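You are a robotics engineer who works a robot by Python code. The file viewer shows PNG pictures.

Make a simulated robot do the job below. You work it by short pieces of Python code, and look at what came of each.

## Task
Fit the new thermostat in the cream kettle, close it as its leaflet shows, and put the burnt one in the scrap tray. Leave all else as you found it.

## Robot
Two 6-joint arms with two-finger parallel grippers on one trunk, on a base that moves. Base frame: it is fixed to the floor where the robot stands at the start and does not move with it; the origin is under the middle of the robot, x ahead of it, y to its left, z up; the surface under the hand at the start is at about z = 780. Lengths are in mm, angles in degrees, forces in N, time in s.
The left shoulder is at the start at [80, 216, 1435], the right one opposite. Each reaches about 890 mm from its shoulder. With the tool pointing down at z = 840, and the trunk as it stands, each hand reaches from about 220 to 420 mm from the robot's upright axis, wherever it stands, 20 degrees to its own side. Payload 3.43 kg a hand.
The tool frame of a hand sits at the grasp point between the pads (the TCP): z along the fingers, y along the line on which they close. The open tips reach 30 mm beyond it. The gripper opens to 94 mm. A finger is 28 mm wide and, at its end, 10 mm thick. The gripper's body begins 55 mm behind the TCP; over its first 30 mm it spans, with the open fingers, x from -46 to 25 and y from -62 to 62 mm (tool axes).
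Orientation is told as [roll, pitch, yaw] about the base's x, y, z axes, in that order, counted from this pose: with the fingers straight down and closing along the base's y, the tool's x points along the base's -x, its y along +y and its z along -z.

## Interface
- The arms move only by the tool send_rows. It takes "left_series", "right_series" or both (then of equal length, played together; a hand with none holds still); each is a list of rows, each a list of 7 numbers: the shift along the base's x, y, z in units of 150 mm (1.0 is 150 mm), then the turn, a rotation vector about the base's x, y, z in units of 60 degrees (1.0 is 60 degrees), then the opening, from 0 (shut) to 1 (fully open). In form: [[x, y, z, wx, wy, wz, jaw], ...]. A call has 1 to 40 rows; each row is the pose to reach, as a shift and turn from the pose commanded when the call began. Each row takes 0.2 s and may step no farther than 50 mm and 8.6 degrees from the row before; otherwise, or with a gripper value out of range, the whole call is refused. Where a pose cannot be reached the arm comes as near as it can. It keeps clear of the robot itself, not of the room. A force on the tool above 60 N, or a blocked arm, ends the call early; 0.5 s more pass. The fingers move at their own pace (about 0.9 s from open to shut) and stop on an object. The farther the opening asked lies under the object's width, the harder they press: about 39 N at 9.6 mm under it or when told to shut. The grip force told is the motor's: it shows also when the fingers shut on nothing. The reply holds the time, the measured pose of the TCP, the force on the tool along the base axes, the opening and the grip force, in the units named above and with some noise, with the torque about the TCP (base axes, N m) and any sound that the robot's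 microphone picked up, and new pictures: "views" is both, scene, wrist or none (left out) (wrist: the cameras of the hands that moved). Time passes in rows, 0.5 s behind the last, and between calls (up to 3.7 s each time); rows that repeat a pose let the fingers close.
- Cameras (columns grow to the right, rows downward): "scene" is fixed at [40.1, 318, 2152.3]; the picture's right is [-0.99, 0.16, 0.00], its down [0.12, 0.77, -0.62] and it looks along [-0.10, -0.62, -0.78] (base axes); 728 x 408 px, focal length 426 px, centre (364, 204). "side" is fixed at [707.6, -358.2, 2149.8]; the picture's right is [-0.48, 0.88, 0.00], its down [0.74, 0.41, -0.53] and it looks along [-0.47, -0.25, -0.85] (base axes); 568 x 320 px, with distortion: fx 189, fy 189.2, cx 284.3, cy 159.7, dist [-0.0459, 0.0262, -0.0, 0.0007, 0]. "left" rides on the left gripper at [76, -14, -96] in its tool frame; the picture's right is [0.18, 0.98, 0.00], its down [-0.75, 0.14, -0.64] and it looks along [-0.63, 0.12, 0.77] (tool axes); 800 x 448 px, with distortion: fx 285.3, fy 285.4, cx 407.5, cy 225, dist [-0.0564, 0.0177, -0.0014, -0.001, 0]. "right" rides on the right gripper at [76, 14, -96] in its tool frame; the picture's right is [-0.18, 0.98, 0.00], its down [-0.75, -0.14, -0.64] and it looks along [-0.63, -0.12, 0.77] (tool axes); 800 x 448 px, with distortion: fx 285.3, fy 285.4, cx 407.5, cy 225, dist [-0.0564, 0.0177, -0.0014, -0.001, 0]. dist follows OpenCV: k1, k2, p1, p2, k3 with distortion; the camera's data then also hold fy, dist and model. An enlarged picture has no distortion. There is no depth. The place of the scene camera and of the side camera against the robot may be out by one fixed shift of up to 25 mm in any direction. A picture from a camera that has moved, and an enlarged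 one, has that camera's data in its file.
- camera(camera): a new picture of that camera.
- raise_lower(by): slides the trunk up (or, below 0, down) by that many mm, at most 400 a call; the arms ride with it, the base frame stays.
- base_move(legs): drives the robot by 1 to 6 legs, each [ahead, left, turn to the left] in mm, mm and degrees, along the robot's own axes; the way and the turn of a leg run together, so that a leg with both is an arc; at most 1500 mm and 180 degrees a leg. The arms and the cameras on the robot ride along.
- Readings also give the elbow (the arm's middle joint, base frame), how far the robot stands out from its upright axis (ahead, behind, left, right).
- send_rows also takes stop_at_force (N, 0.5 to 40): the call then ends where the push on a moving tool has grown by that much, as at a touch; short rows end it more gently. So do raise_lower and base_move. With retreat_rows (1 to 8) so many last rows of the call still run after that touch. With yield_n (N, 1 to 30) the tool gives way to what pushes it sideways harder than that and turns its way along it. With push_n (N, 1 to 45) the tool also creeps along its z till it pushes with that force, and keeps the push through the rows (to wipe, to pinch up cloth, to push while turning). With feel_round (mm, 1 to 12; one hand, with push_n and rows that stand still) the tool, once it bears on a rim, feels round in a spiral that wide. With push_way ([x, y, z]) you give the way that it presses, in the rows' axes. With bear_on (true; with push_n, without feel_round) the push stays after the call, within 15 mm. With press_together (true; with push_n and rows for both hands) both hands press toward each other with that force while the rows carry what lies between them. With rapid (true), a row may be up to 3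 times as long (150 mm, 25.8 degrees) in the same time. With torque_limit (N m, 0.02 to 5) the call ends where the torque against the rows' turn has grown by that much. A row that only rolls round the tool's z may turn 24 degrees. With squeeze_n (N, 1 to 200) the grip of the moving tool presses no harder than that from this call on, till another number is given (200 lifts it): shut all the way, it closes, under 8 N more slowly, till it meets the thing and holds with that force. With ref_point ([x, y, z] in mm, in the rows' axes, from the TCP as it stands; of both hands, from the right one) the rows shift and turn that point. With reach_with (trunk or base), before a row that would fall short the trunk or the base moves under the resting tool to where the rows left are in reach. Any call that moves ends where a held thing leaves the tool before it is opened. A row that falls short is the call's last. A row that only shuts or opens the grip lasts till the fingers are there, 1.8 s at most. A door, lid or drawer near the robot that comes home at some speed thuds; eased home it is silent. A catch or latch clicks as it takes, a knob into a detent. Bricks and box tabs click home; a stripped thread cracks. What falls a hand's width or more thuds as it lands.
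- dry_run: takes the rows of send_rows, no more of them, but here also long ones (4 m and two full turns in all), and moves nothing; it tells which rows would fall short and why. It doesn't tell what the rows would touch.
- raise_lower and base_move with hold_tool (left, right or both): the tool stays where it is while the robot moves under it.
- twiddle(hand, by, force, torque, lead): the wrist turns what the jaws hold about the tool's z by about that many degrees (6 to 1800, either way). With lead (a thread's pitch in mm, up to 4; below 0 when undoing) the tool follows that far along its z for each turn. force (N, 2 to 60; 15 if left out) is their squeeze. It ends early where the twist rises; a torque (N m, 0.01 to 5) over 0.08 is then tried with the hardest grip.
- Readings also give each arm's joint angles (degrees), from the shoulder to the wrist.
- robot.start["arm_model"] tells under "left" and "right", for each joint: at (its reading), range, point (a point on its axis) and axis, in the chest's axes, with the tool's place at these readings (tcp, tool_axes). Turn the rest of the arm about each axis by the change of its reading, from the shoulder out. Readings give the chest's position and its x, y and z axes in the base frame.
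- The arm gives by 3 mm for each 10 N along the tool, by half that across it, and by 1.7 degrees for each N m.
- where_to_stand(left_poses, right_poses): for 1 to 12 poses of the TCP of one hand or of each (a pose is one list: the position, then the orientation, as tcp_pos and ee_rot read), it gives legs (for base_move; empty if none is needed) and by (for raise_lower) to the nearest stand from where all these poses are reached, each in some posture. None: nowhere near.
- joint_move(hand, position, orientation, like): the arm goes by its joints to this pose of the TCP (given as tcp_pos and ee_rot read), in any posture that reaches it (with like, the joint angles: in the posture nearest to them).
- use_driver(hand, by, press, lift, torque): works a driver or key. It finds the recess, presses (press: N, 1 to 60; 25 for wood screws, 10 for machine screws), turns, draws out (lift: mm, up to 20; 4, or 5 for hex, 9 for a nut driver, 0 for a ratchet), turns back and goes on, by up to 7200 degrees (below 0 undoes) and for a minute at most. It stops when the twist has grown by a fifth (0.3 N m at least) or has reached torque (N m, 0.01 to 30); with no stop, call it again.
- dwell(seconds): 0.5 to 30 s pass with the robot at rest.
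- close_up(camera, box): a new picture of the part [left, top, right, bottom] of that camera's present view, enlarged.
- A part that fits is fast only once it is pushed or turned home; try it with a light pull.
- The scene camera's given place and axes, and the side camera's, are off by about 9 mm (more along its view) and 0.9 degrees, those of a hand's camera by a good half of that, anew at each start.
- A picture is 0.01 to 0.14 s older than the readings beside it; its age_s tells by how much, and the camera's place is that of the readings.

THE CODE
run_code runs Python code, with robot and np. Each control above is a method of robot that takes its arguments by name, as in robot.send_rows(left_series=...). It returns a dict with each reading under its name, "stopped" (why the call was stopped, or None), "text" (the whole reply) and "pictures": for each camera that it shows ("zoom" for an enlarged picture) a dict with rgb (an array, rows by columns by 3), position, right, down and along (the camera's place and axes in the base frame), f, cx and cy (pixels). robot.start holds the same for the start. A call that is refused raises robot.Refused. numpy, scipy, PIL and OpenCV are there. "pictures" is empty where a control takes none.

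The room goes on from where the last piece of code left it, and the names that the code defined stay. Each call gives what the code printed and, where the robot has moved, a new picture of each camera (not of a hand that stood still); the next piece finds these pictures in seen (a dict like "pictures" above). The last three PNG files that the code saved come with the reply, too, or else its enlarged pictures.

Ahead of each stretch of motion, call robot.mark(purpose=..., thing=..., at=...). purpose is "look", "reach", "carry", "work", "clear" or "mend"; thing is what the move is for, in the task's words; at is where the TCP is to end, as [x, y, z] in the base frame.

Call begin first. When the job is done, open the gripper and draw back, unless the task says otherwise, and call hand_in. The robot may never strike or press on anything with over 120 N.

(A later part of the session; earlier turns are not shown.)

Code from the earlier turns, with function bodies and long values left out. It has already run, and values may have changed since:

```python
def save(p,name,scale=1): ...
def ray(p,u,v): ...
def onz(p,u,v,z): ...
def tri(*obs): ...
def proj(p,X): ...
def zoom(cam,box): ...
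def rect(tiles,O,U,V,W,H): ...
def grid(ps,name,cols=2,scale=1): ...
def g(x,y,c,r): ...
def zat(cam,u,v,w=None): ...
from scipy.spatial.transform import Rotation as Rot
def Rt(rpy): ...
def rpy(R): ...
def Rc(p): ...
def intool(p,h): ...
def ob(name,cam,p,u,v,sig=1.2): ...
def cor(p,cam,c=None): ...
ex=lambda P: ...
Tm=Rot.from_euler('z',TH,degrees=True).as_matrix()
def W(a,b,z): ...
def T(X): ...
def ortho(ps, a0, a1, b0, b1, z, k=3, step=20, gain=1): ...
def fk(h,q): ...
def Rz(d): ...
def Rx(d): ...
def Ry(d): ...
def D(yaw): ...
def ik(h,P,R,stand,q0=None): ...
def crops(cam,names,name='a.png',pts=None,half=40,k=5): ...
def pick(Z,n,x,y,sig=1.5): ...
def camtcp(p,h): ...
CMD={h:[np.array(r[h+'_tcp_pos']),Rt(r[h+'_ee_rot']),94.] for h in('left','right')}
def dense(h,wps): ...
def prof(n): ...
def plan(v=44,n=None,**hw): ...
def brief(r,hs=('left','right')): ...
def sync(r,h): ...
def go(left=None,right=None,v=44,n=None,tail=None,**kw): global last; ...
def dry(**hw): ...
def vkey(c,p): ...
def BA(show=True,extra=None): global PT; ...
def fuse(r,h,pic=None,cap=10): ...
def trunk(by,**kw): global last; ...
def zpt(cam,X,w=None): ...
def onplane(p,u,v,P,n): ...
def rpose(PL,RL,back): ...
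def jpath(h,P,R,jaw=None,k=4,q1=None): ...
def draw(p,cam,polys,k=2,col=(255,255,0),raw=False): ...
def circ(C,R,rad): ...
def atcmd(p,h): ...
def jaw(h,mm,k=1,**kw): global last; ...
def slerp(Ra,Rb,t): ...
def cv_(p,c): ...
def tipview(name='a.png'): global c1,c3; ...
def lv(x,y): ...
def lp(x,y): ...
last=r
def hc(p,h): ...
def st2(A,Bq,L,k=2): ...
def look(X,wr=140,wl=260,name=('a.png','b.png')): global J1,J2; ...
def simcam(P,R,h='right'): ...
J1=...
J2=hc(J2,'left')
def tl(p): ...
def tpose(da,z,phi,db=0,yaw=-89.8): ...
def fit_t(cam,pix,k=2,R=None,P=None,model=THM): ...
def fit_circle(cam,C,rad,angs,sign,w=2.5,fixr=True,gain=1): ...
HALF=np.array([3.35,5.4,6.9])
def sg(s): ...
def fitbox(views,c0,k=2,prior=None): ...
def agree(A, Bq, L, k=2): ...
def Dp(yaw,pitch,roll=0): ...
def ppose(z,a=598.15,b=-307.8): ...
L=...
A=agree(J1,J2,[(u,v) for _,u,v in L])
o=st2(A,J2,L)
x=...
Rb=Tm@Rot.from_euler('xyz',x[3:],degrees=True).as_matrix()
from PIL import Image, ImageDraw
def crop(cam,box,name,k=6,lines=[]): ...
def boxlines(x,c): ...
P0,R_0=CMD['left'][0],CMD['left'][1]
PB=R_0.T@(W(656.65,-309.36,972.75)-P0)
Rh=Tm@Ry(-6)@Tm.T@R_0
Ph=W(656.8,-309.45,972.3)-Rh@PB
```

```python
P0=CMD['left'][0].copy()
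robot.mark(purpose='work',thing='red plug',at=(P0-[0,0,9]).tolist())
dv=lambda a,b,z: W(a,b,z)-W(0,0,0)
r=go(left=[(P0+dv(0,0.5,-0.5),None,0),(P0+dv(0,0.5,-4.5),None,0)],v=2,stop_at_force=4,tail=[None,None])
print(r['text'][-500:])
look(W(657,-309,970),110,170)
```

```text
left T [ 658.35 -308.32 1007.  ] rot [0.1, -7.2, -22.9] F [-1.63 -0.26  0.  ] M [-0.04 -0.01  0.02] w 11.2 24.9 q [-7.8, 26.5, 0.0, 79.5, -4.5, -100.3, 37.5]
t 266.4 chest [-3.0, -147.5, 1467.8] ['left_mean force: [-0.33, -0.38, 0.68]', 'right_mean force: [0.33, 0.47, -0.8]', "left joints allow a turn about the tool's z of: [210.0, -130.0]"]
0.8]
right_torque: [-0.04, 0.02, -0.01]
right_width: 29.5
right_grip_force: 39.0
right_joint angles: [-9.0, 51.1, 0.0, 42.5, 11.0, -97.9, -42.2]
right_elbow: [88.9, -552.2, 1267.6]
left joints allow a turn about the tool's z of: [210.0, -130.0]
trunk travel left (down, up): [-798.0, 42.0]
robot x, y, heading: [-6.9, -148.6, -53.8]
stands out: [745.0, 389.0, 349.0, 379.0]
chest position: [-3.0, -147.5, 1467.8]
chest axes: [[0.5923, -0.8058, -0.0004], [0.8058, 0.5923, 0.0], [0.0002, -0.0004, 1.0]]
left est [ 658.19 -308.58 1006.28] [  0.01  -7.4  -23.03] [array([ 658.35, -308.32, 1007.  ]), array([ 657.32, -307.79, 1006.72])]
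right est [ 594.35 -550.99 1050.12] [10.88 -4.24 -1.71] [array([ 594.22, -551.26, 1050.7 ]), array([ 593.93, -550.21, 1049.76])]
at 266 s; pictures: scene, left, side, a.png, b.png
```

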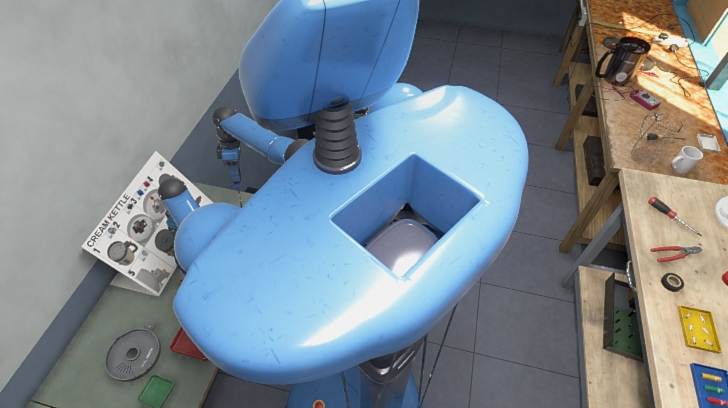

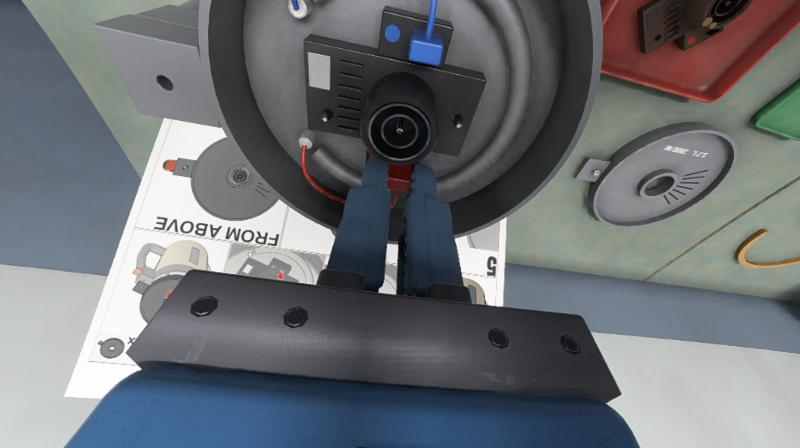

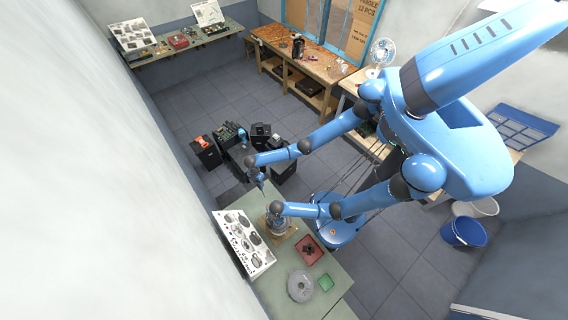

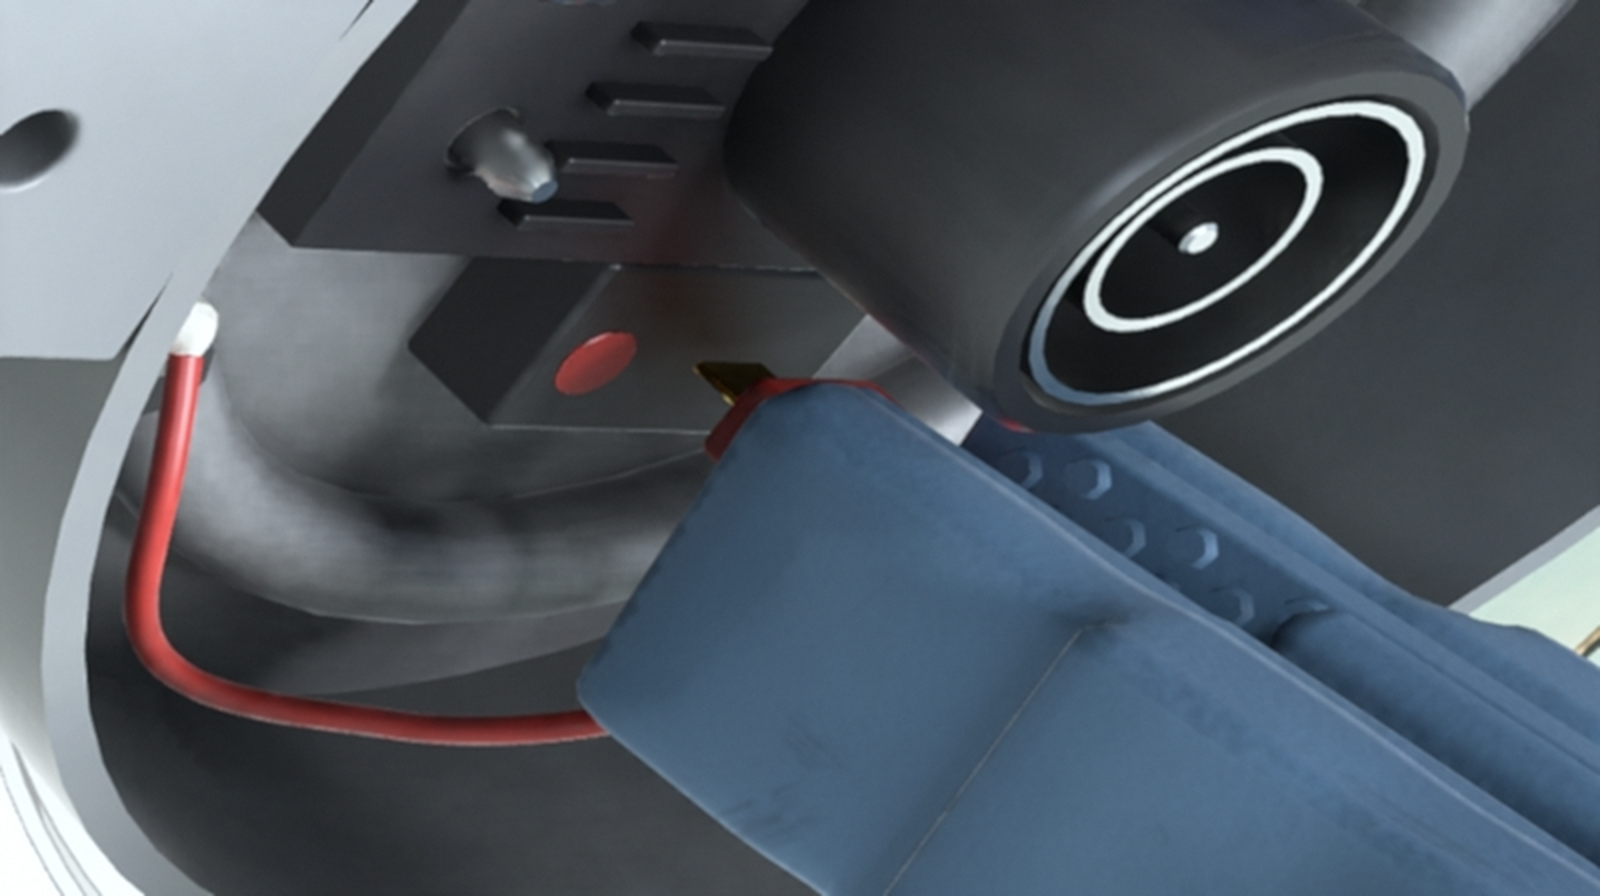

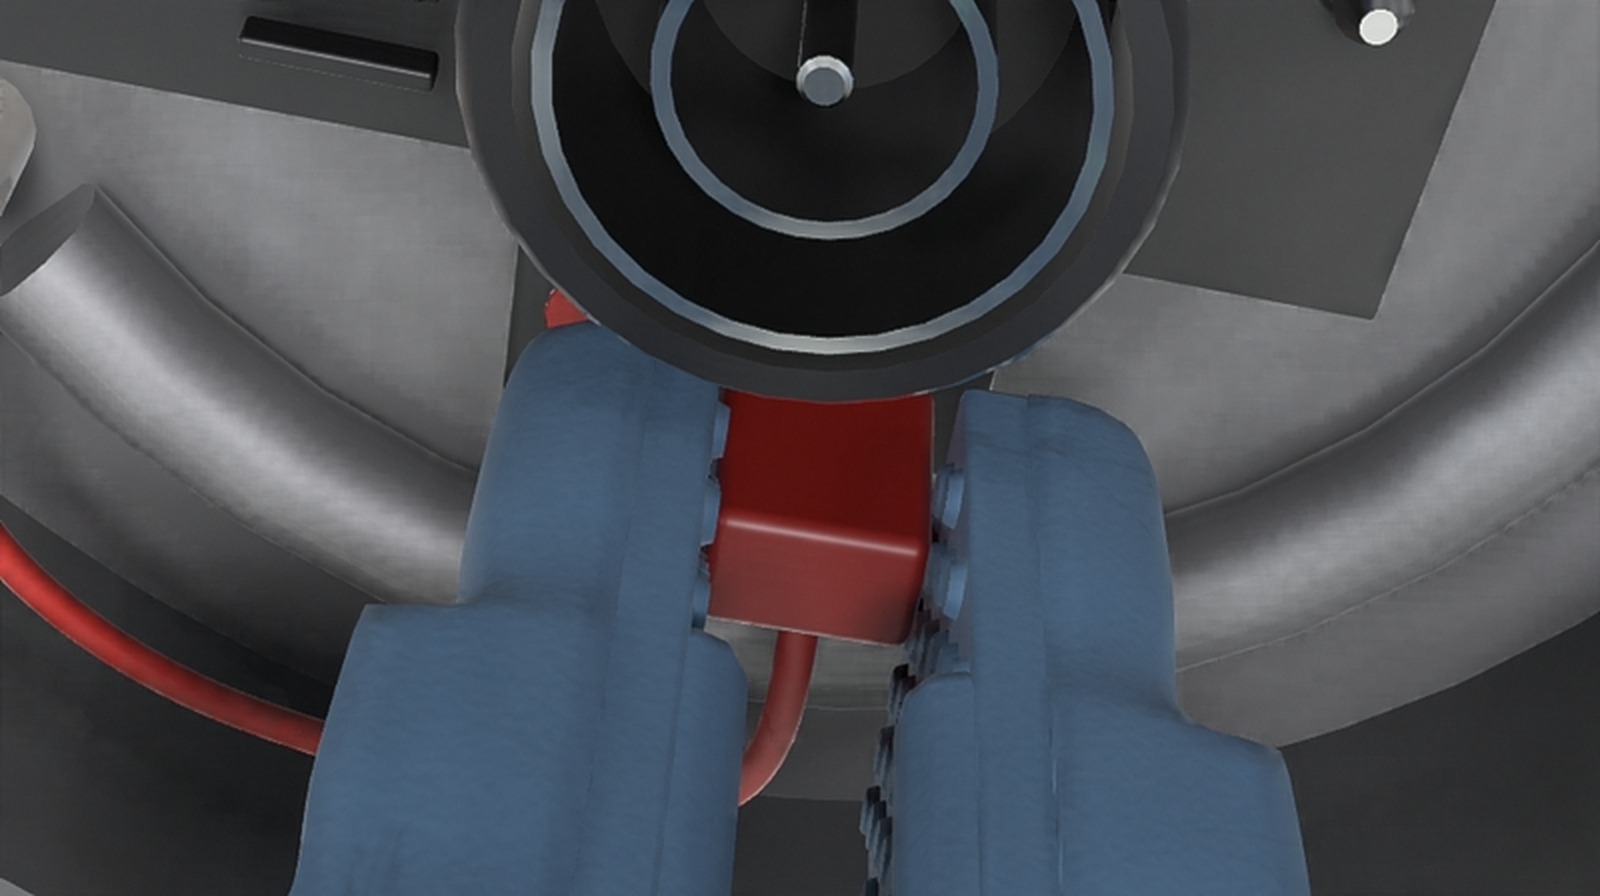

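```python
P0=CMD['left'][0].copy();PRED0=P0.copy()
r=go(left=[(P0+dv(0,0,-9),None,0)],v=2,stop_at_force=16,tail=[None,None])
print([l for l in r['text'].split('\n') if 'sound' in l or 'snap' in l or 'click' in l])
look(W(657,-309,968),110,170)
```

```text
left T [ 658.63 -308.97 1001.3 ] rot [0.1, -7.2, -22.9] F [-1.71  0.69  8.1 ] M [0.01 0.09 0.05] w 11.2 24.9 q [-7.9, 26.6, 0.0, 78.4, -4.5, -99.3, 37.6]
t 268.4 chest [-3.4, -146.4, 1466.8] ['left_mean force: [-0.29, 0.53, 6.98]', 'right_mean force: [0.23, -0.01, -1.16]', "left joints allow a turn about the tool's z of: [210.0, -130.0]", 'heard: snap']
['heard: snap']
left est [ 658.25 -308.7   998.  ] [  0.02  -7.37 -23.03] [array([ 658.63, -308.97, 1001.3 ]), array([ 658.44, -309.4 , 1000.9 ])]
right est [ 594.28 -550.94 1050.14] [10.88 -4.24 -1.71] [array([ 594.31, -549.16, 1050.4 ]), array([ 592.13, -551.15, 1050.55])]
at 268 s; pictures: scene, left, side, a.png, b.png
```

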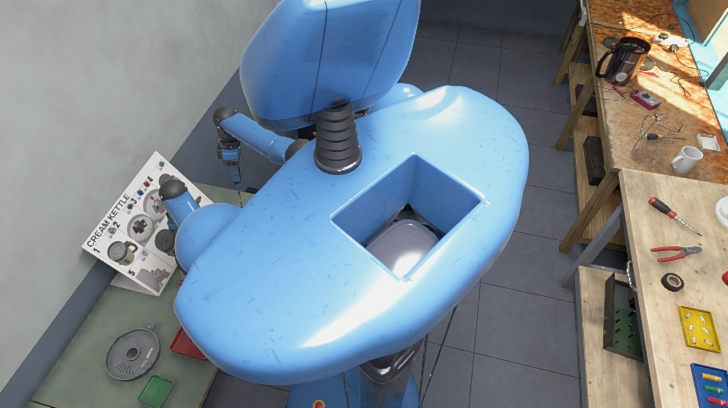

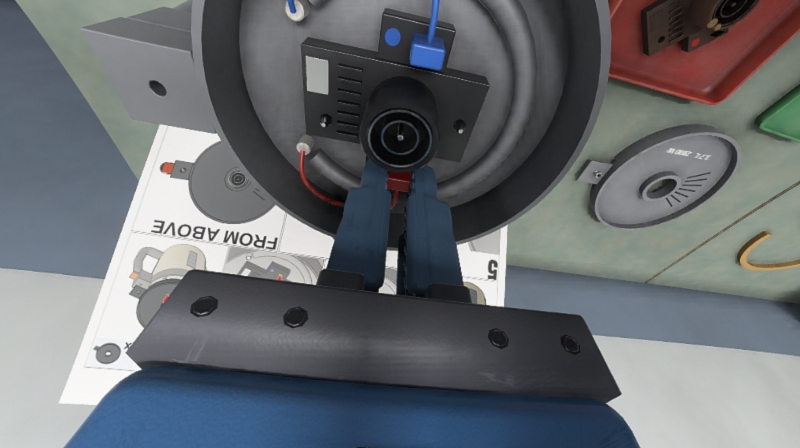

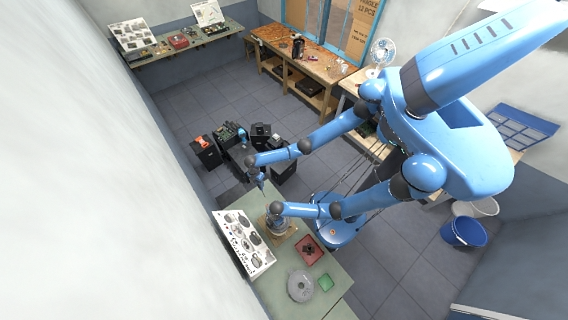

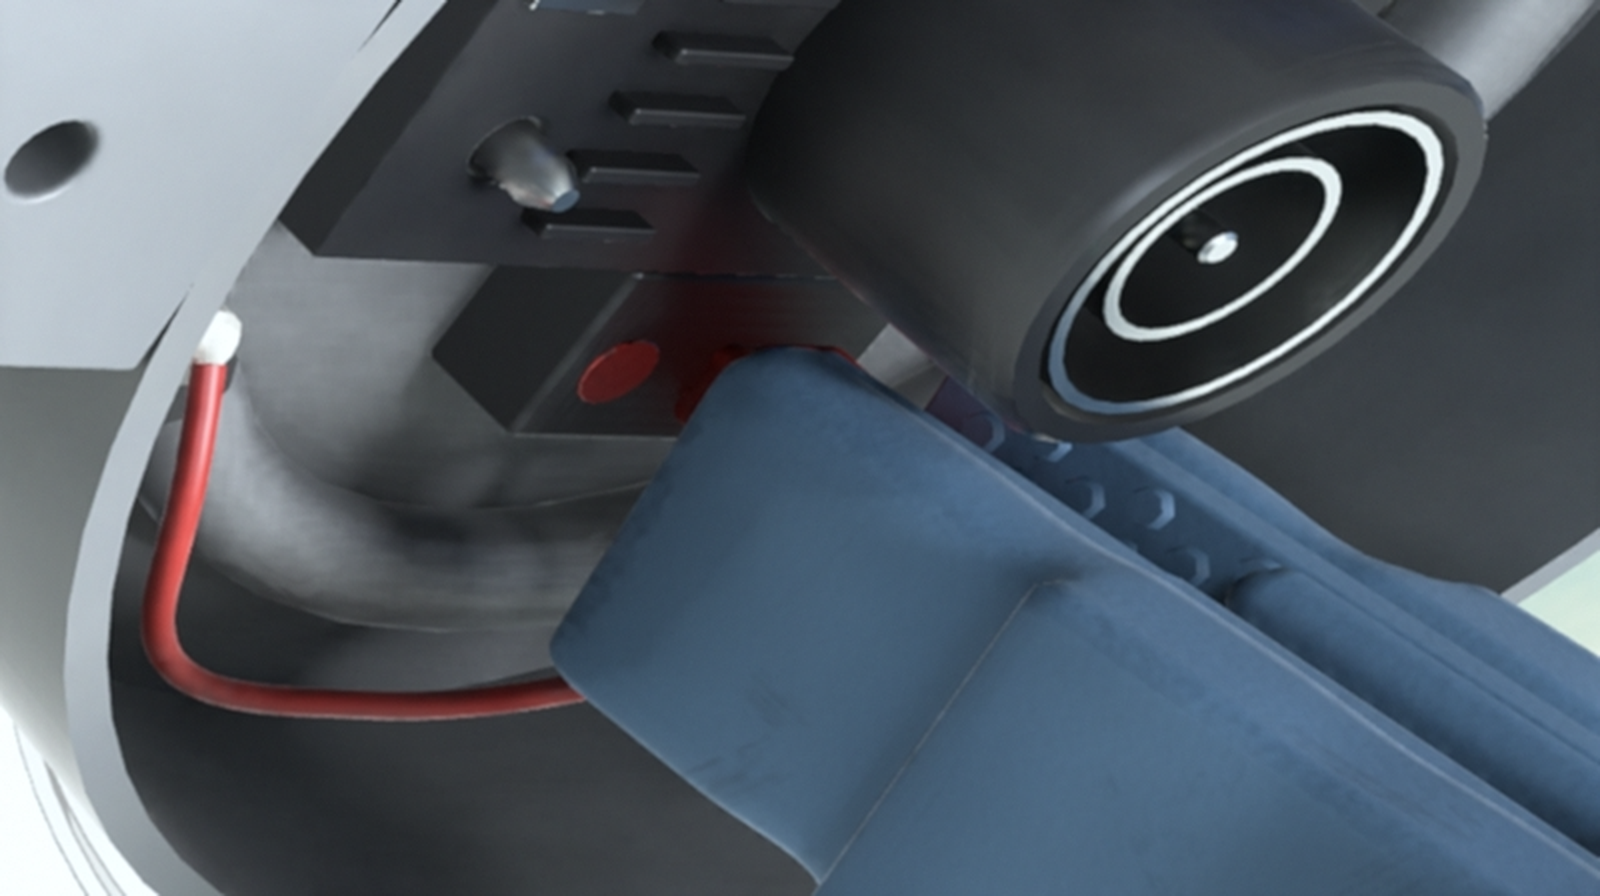

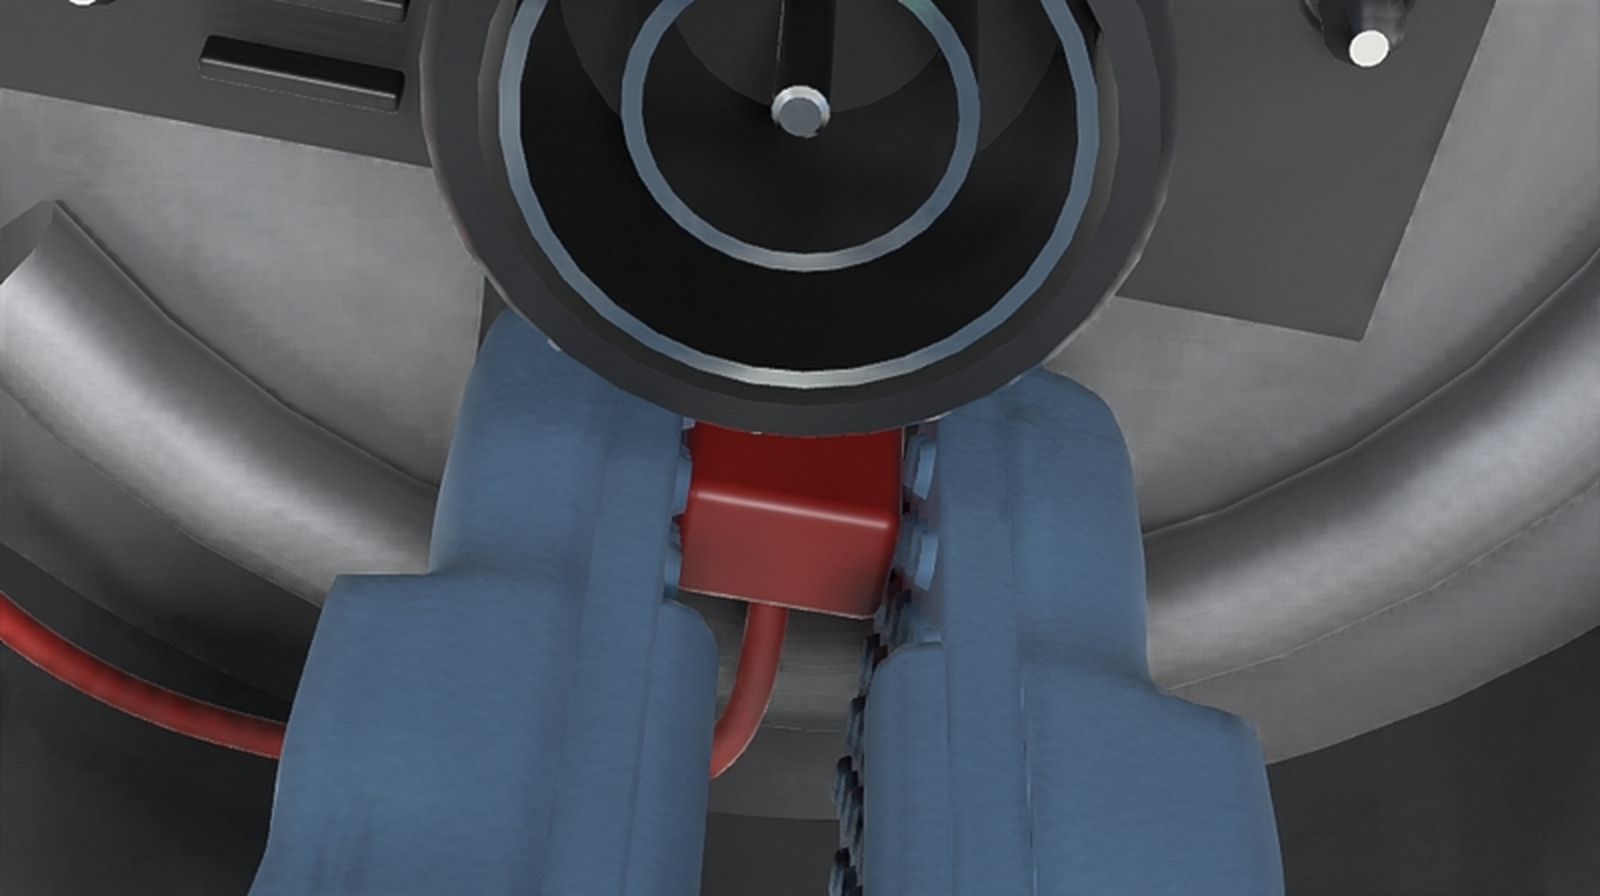

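```python
P0=CMD['left'][0].copy()
r=go(left=[(P0+dv(0,0,5.0),None,0)],v=2,tail=[None,None,None])
```

```text
left T [ 658.63 -308.97 1001.4 ] rot [0.1, -7.2, -22.9] F [-1.23  0.34 -1.6 ] M [-0.02 -0.03  0.03] w 11.2 24.4 q [-7.9, 26.4, 0.0, 78.7, -4.5, -99.5, 37.6]
t 269.9 chest [-2.4, -147.7, 1466.8] ['left_mean force: [-0.48, 0.3, -1.25]', 'right_mean force: [-0.18, -0.09, -0.65]', "left joints allow a turn about the tool's z of: [210.0, -130.0]"]
at 270 s; pictures: scene, side
```

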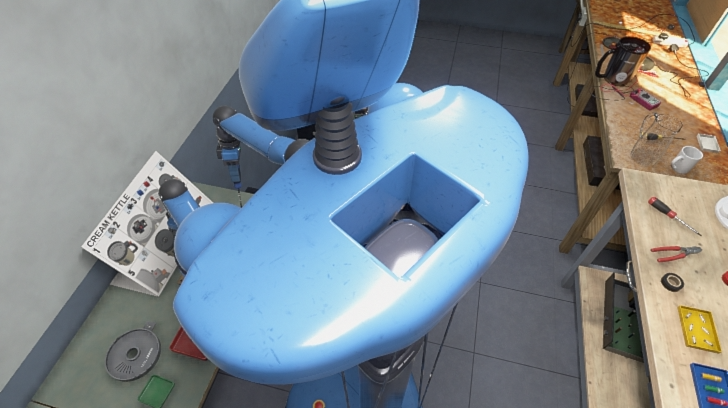

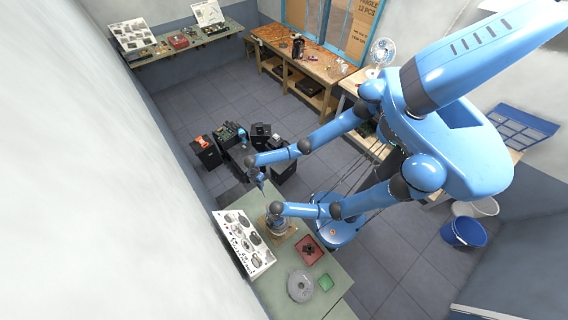

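```python
P0=CMD['left'][0].copy()
r=go(left=[(P0+dv(0,0,1.3),None,0)],v=2,tail=[None,None,None])
mf=[l for l in r['text'].split('\n') if l.startswith('left_mean force')][0];fz=eval(mf.split(':')[1])[2];print(fz)
if fz<-2.2:
    Pup=W(660,-308.8,1040)
    robot.mark(purpose='clear',thing='red plug',at=Pup.tolist())
    r=jaw('left',20,1)
    r=go(left=[(W(659.5,-308.8,1015),None,20),(Pup,Dp(0,-3),26)],v=14)
    look(W(630,-312,968),200,330)
```

```text
left T [ 660.14 -309.19 1002.8 ] rot [0.1, -7.2, -22.9] F [0.12 0.49 0.7 ] M [ 0.02 -0.03  0.  ] w 11.2 24.7 q [-7.9, 26.5, 0.0, 78.9, -4.6, -99.7, 37.6]
t 270.8 chest [-2.4, -147.5, 1466.9] ['left_mean force: [-0.27, 0.49, -0.54]', 'right_mean force: [0.16, -0.26, -0.96]', "left joints allow a turn about the tool's z of: [210.0, -130.0]", 'heard: pop']
-0.54
at 271 s; pictures: scene, side
```

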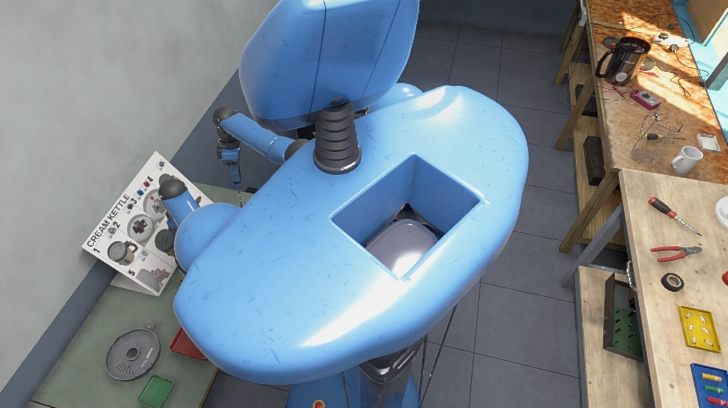

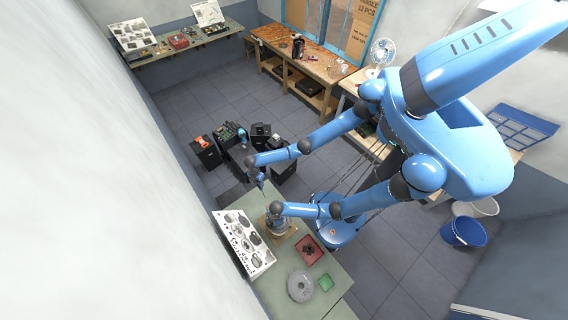

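```python
J1o=J1
look(W(657,-309,968),110,300)
```

```text
left est [ 658.46 -308.91 1004.17] [  0.03  -7.34 -23.01] [array([ 660.14, -309.19, 1002.8 ]), array([ 658.58, -310.35, 1004.34])]
right est [ 594.27 -550.89 1050.11] [10.88 -4.24 -1.71] [array([ 594.74, -550.17, 1049.5 ]), array([ 593.6 , -550.05, 1049.82])]
at 271 s; pictures: a.png, b.png
```

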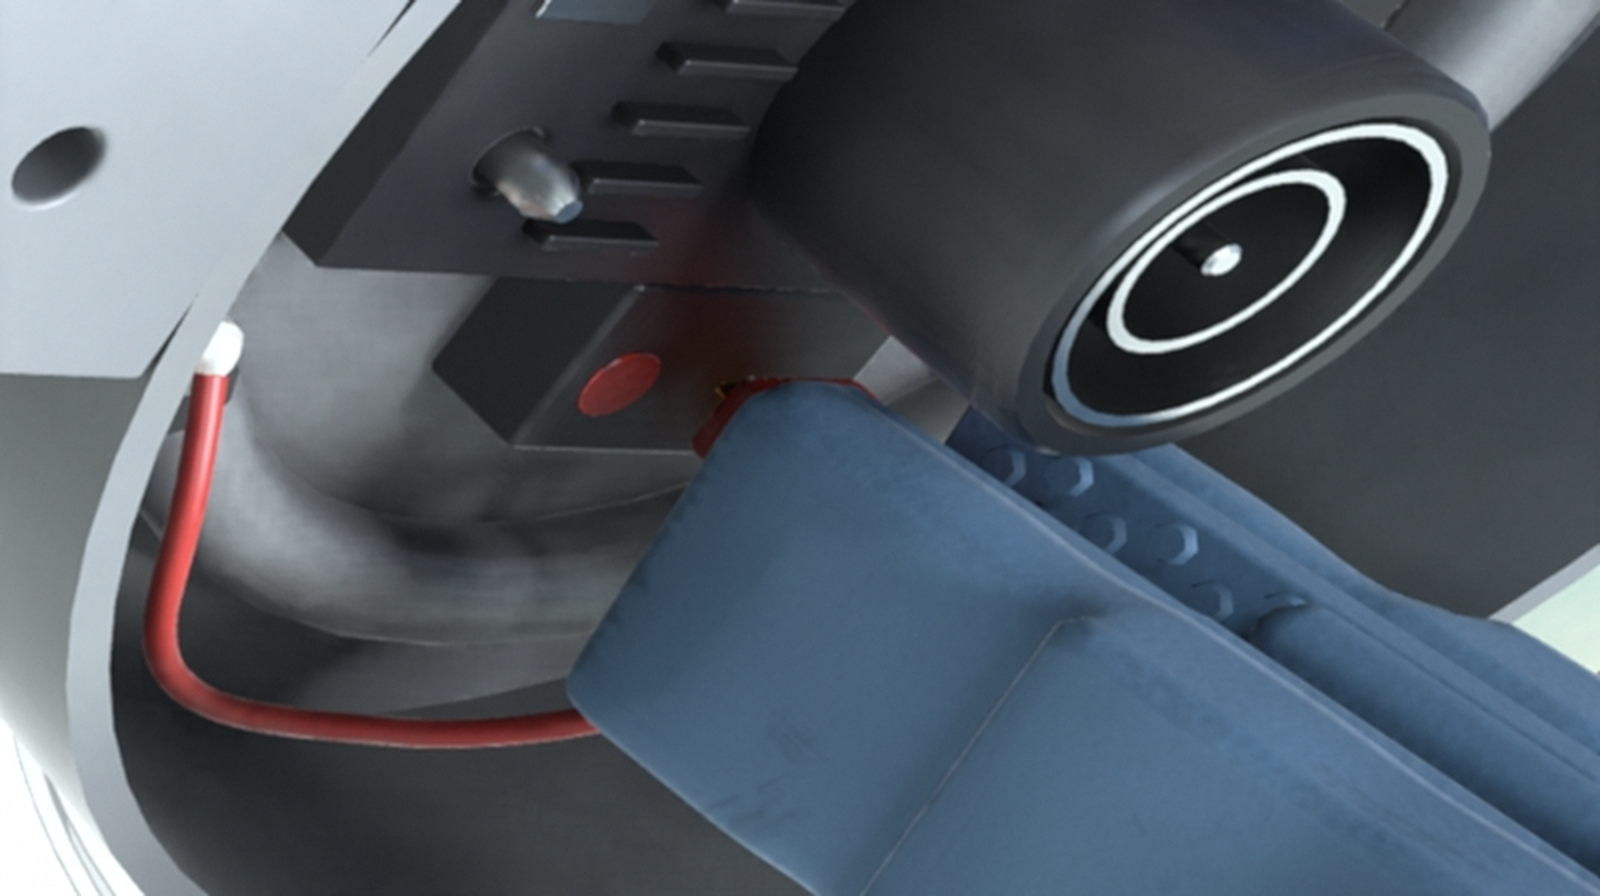

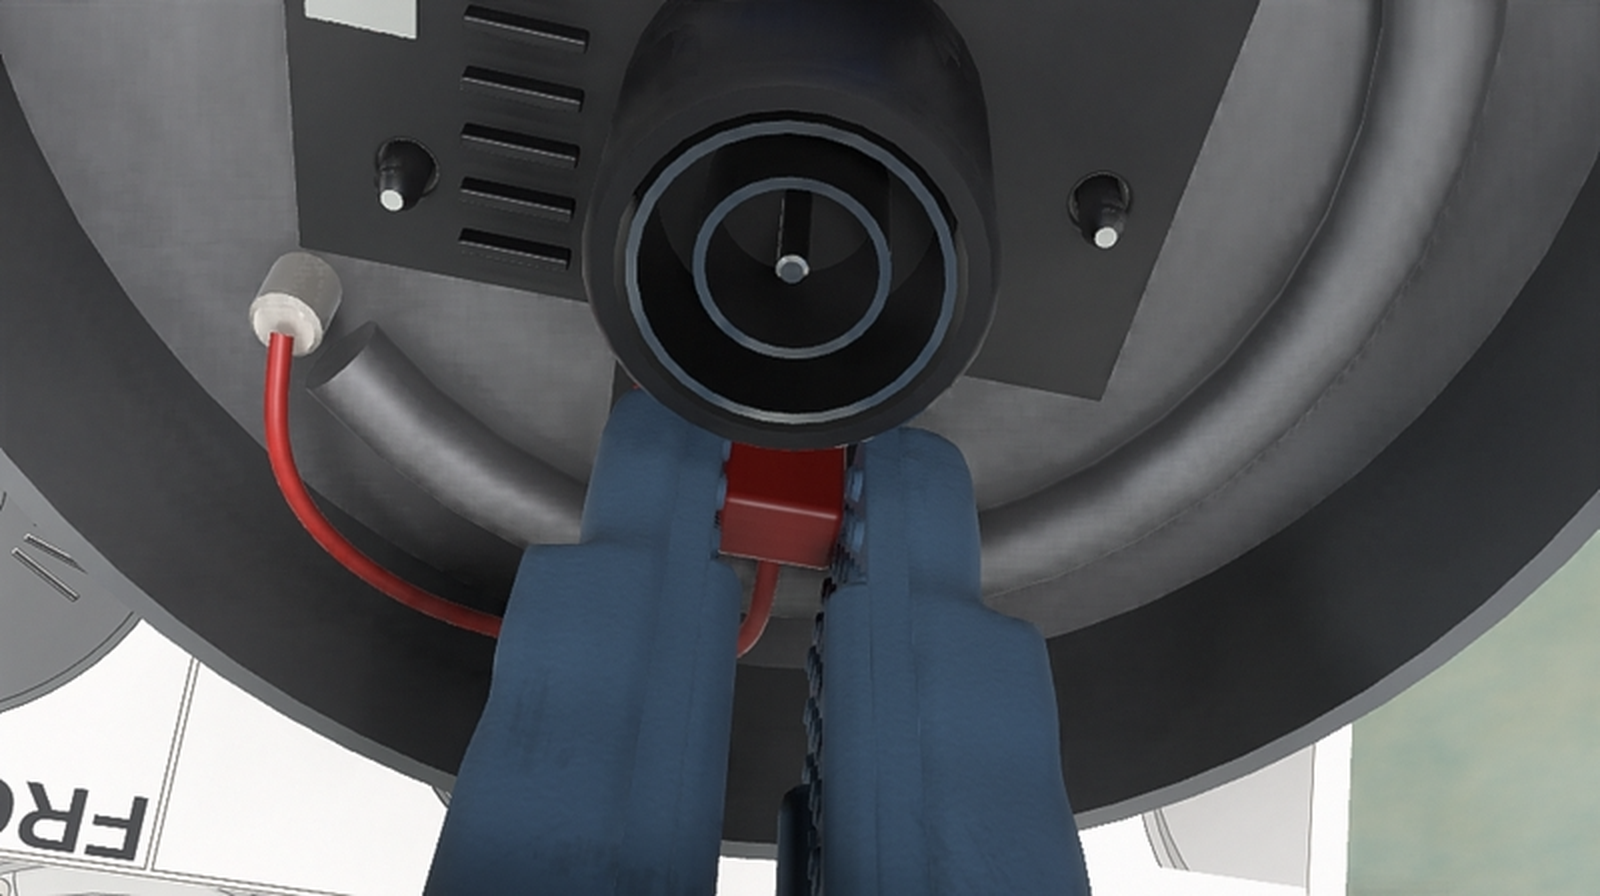

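```python
robot.mark(purpose='work',thing='red plug',at=(PRED0+dv(0,0,-5)).tolist())
r=go(left=[(PRED0+dv(0,0,8),None,0)],v=4)
r=go(left=[(PRED0+dv(0,0,0),None,0)],v=3,stop_at_force=4)
if not r['stopped']:
    r=go(left=[(PRED0+dv(0,0,-11.5),None,0)],v=2,stop_at_force=18,tail=[None,None])
look(W(657,-309,968),110,300)
```

```text
left T [ 659.93 -307.43 1013.2 ] rot [0.1, -7.2, -22.9] F [ 0.13 -0.05  0.1 ] M [0.01 0.01 0.01] w 11.2 24.8 q [-7.8, 26.8, 0.0, 80.4, -4.6, -101.4, 37.4]
t 271.8 chest [-2.3, -147.7, 1466.8] ["left joints allow a turn about the tool's z of: [210.0, -130.0]"]
left T [ 660.19 -308.3  1005.1 ] rot [0.1, -7.2, -22.9] F [-0.08 -0.58 -0.7 ] M [-0.01 -0.01  0.  ] w 11.2 25.3 q [-7.8, 26.5, 0.0, 79.4, -4.5, -100.2, 37.5]
t 273.0 chest [-2.4, -147.7, 1466.8] ["left joints allow a turn about the tool's z of: [210.0, -130.0]"]
left T [ 659.82 -308.46 1002.5 ] rot [-0.2, -7.5, -22.8] F [ 0.41  0.83 13.4 ] M [0.01 0.02 0.02] w 11.2 24.7 q [-7.8, 26.5, 0.0, 78.4, -4.5, -99.0, 37.6]
t 275.2 chest [-4.5, -145.8, 1467.7] ['left_mean force: [0.21, 0.23, 14.23]', 'right_mean force: [0.27, -0.31, -1.05]', "left joints allow a turn about the tool's z of: [210.0, -130.0]", 'heard: snap']
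left est [ 658.27 -308.64  996.22] [ -0.01  -7.37 -22.99] [array([ 659.82, -308.46, 1002.5 ]), array([ 657.47, -309.33, 1002.3 ])]
right est [ 594.2  -550.84 1050.19] [10.88 -4.25 -1.71] [array([ 593.87, -550.44, 1051.  ]), array([ 592.05, -549.84, 1051.96])]
at 275 s; pictures: scene, side, a.png, b.png
```

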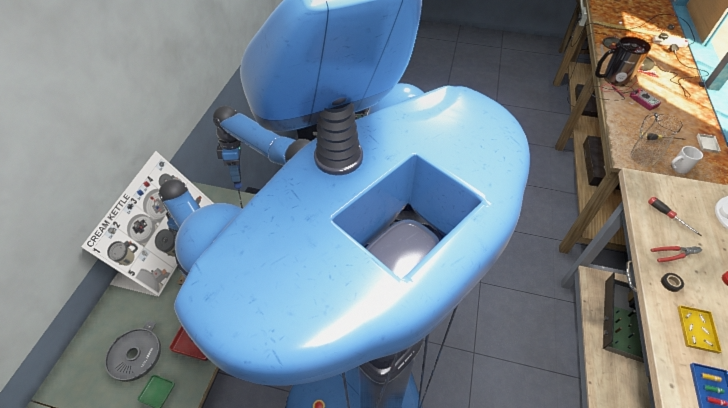

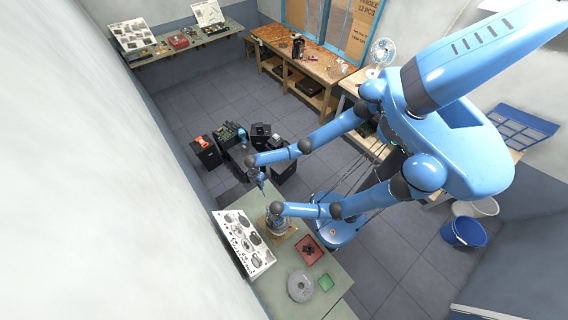

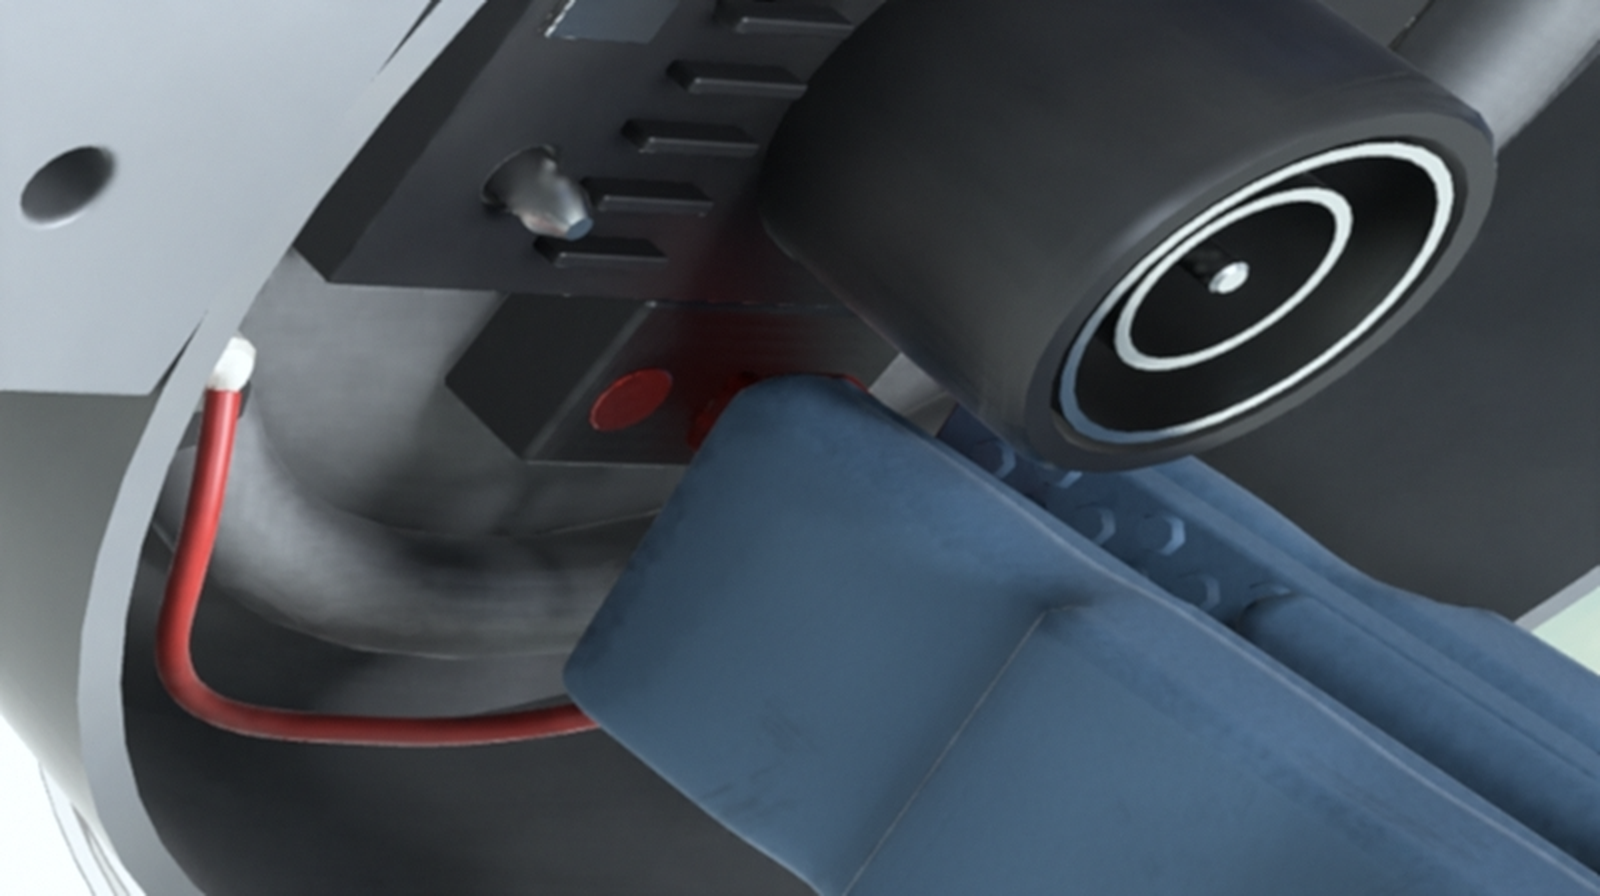

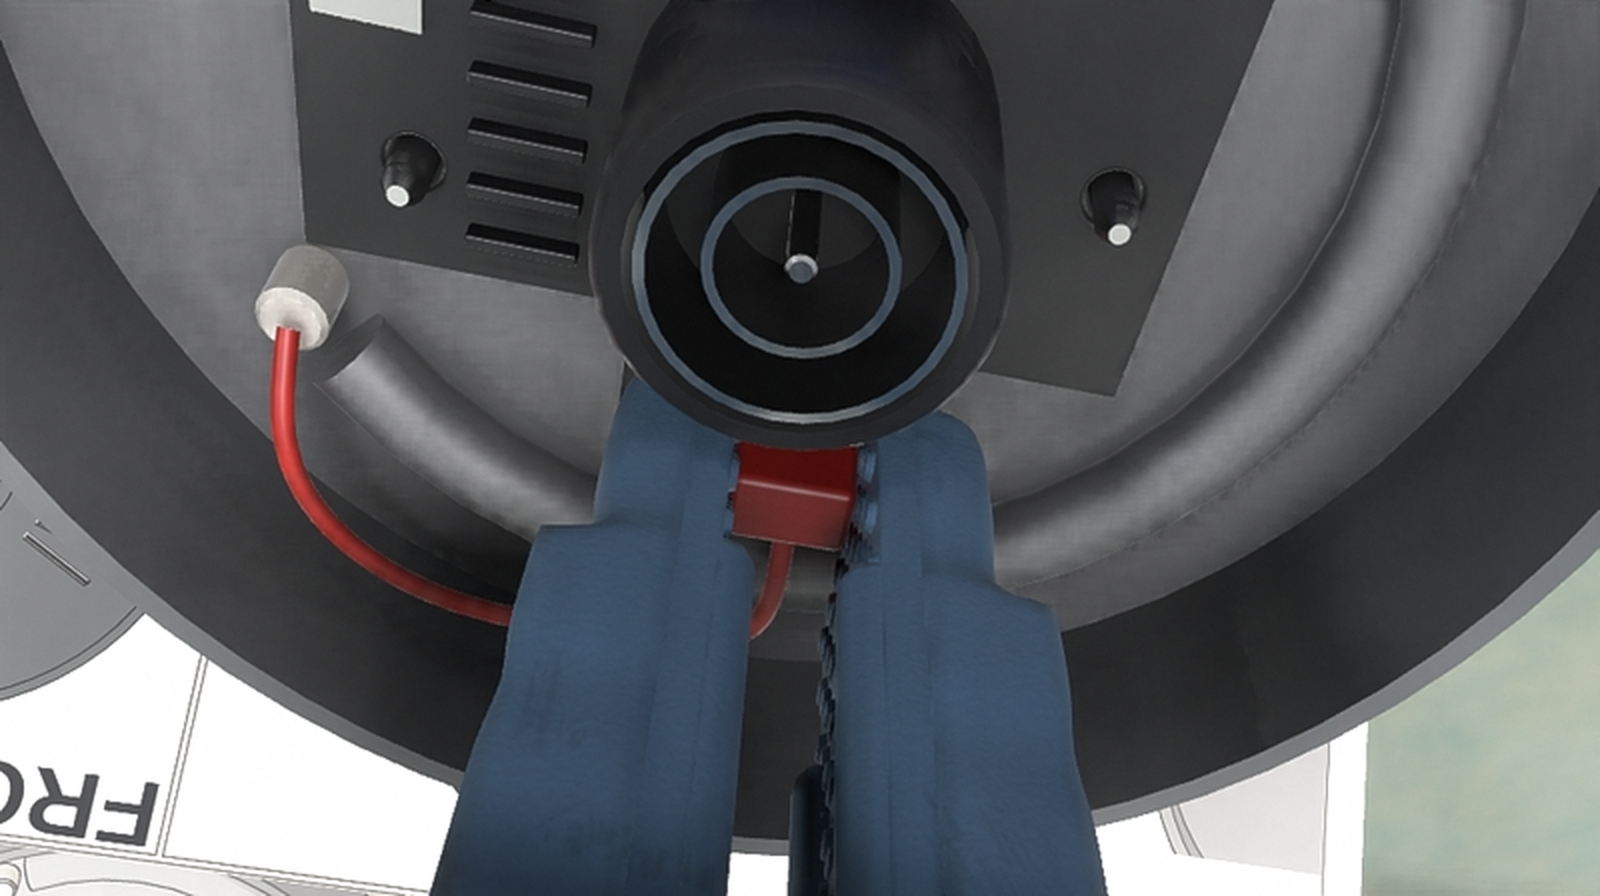

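```python
def mfz(r,h='left'):
    return eval([l for l in r['text'].split('\n') if l.startswith(h+'_mean force')][0].split(':')[1])[2]
r=go(left=[(PRED0+dv(0,0,-3.8),None,0)],v=2,tail=[None,None,None]);fz=mfz(r)
if 'pop' not in r['text'] and fz>-2.8:
    st=min(2.5,(fz+3.4)*0.5)
    r=go(left=[(CMD['left'][0]+dv(0,0,st),None,0)],v=2,tail=[None,None,None]);print(st,mfz(r))
```

```text
left T [ 659.65 -308.31 1002.6 ] rot [-0.1, -7.5, -22.8] F [ 1.62 -2.02  2.6 ] M [-0.08 -0.1   0.02] w 11.2 25.2 q [-7.9, 26.2, 0.0, 79.0, -4.5, -99.3, 37.6]
t 277.1 chest [-2.5, -146.6, 1466.4] ['left_mean force: [1.32, -2.1, 3.13]', 'right_mean force: [0.21, -0.1, -0.93]', "left joints allow a turn about the tool's z of: [210.0, -130.0]"]
left T [ 659.8  -308.14 1002.5 ] rot [0.0, -7.2, -23.0] F [-0.33 -1.77 -1.2 ] M [-0.04 -0.07  0.05] w 11.2 24.8 q [-7.8, 26.3, 0.0, 78.9, -4.5, -99.5, 37.6]
Traceback (most recent call last):
  File "code85", line 6, in <module>
    r=go(left=[(CMD['left'][0]+dv(0,0,st),None,0)],v=2,tail=[None,None,None]);print(st,mfz(r))
  File "code12", line 53, in go
    brief(r,hw);return r
    ~~~~~^^^^^^
  File "code12", line 39, in brief
    print('t',r['time'],'chest',r['chest position'],[l for l in r['text'].split('\n') if l.split(':')[0] not in st])
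                                                                                         ^^^^^^^^^^^^^^^^^^^^^^^^^
TypeError: argument of type 'float' is not iterable
at 278 s; pictures: scene, side
```

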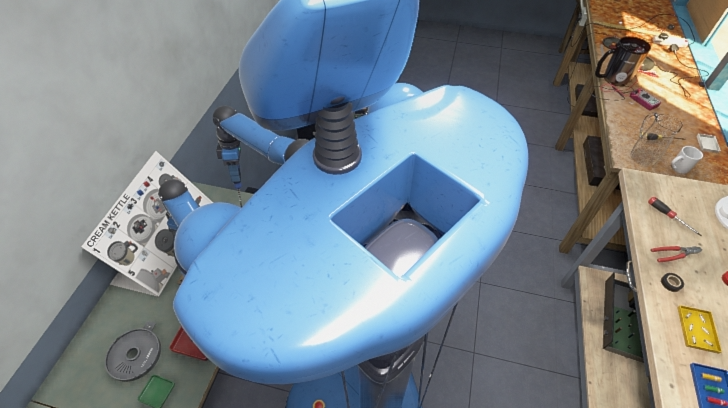

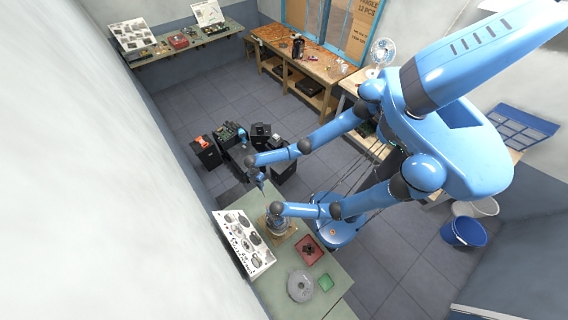

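```python
st=robot.start
brief(last,['left']);print(T(CMD['left'][0]),T(PRED0))
```

```text
left T [ 659.8  -308.14 1002.5 ] rot [0.0, -7.2, -23.0] F [-0.33 -1.77 -1.2 ] M [-0.04 -0.07  0.05] w 11.2 24.8 q [-7.8, 26.3, 0.0, 78.9, -4.5, -99.5, 37.6]
t 278.2 chest [-2.5, -146.9, 1466.4] ['left_mean force: [-1.13, -1.46, -1.03]', 'right_mean force: [-0.01, -0.17, -0.65]', "left joints allow a turn about the tool's z of: [210.0, -130.0]"]
[ 658.19 -308.58 1004.98] [ 658.19 -308.58 1006.28]
at 278 s; pictures: none, as the robot has not moved
```

```python
r=go(left=[(CMD['left'][0]+dv(0,0,1.4),None,0)],v=2,tail=[None,None,None]);print(mfz(r))
```

```text
left T [ 659.08 -308.23 1004.9 ] rot [0.1, -7.3, -23.1] F [0.03 1.21 0.1 ] M [ 0.03  0.02 -0.02] w 11.2 24.7 q [-7.9, 26.5, 0.0, 79.2, -4.6, -100.0, 37.6]
t 279.1 chest [-2.4, -146.2, 1466.5] ['left_mean force: [0.57, 0.6, -0.18]', 'right_mean force: [-0.26, -0.22, -0.73]', "left joints allow a turn about the tool's z of: [210.0, -130.0]", 'heard: pop']
-0.18
at 279 s; pictures: scene, left, side
```

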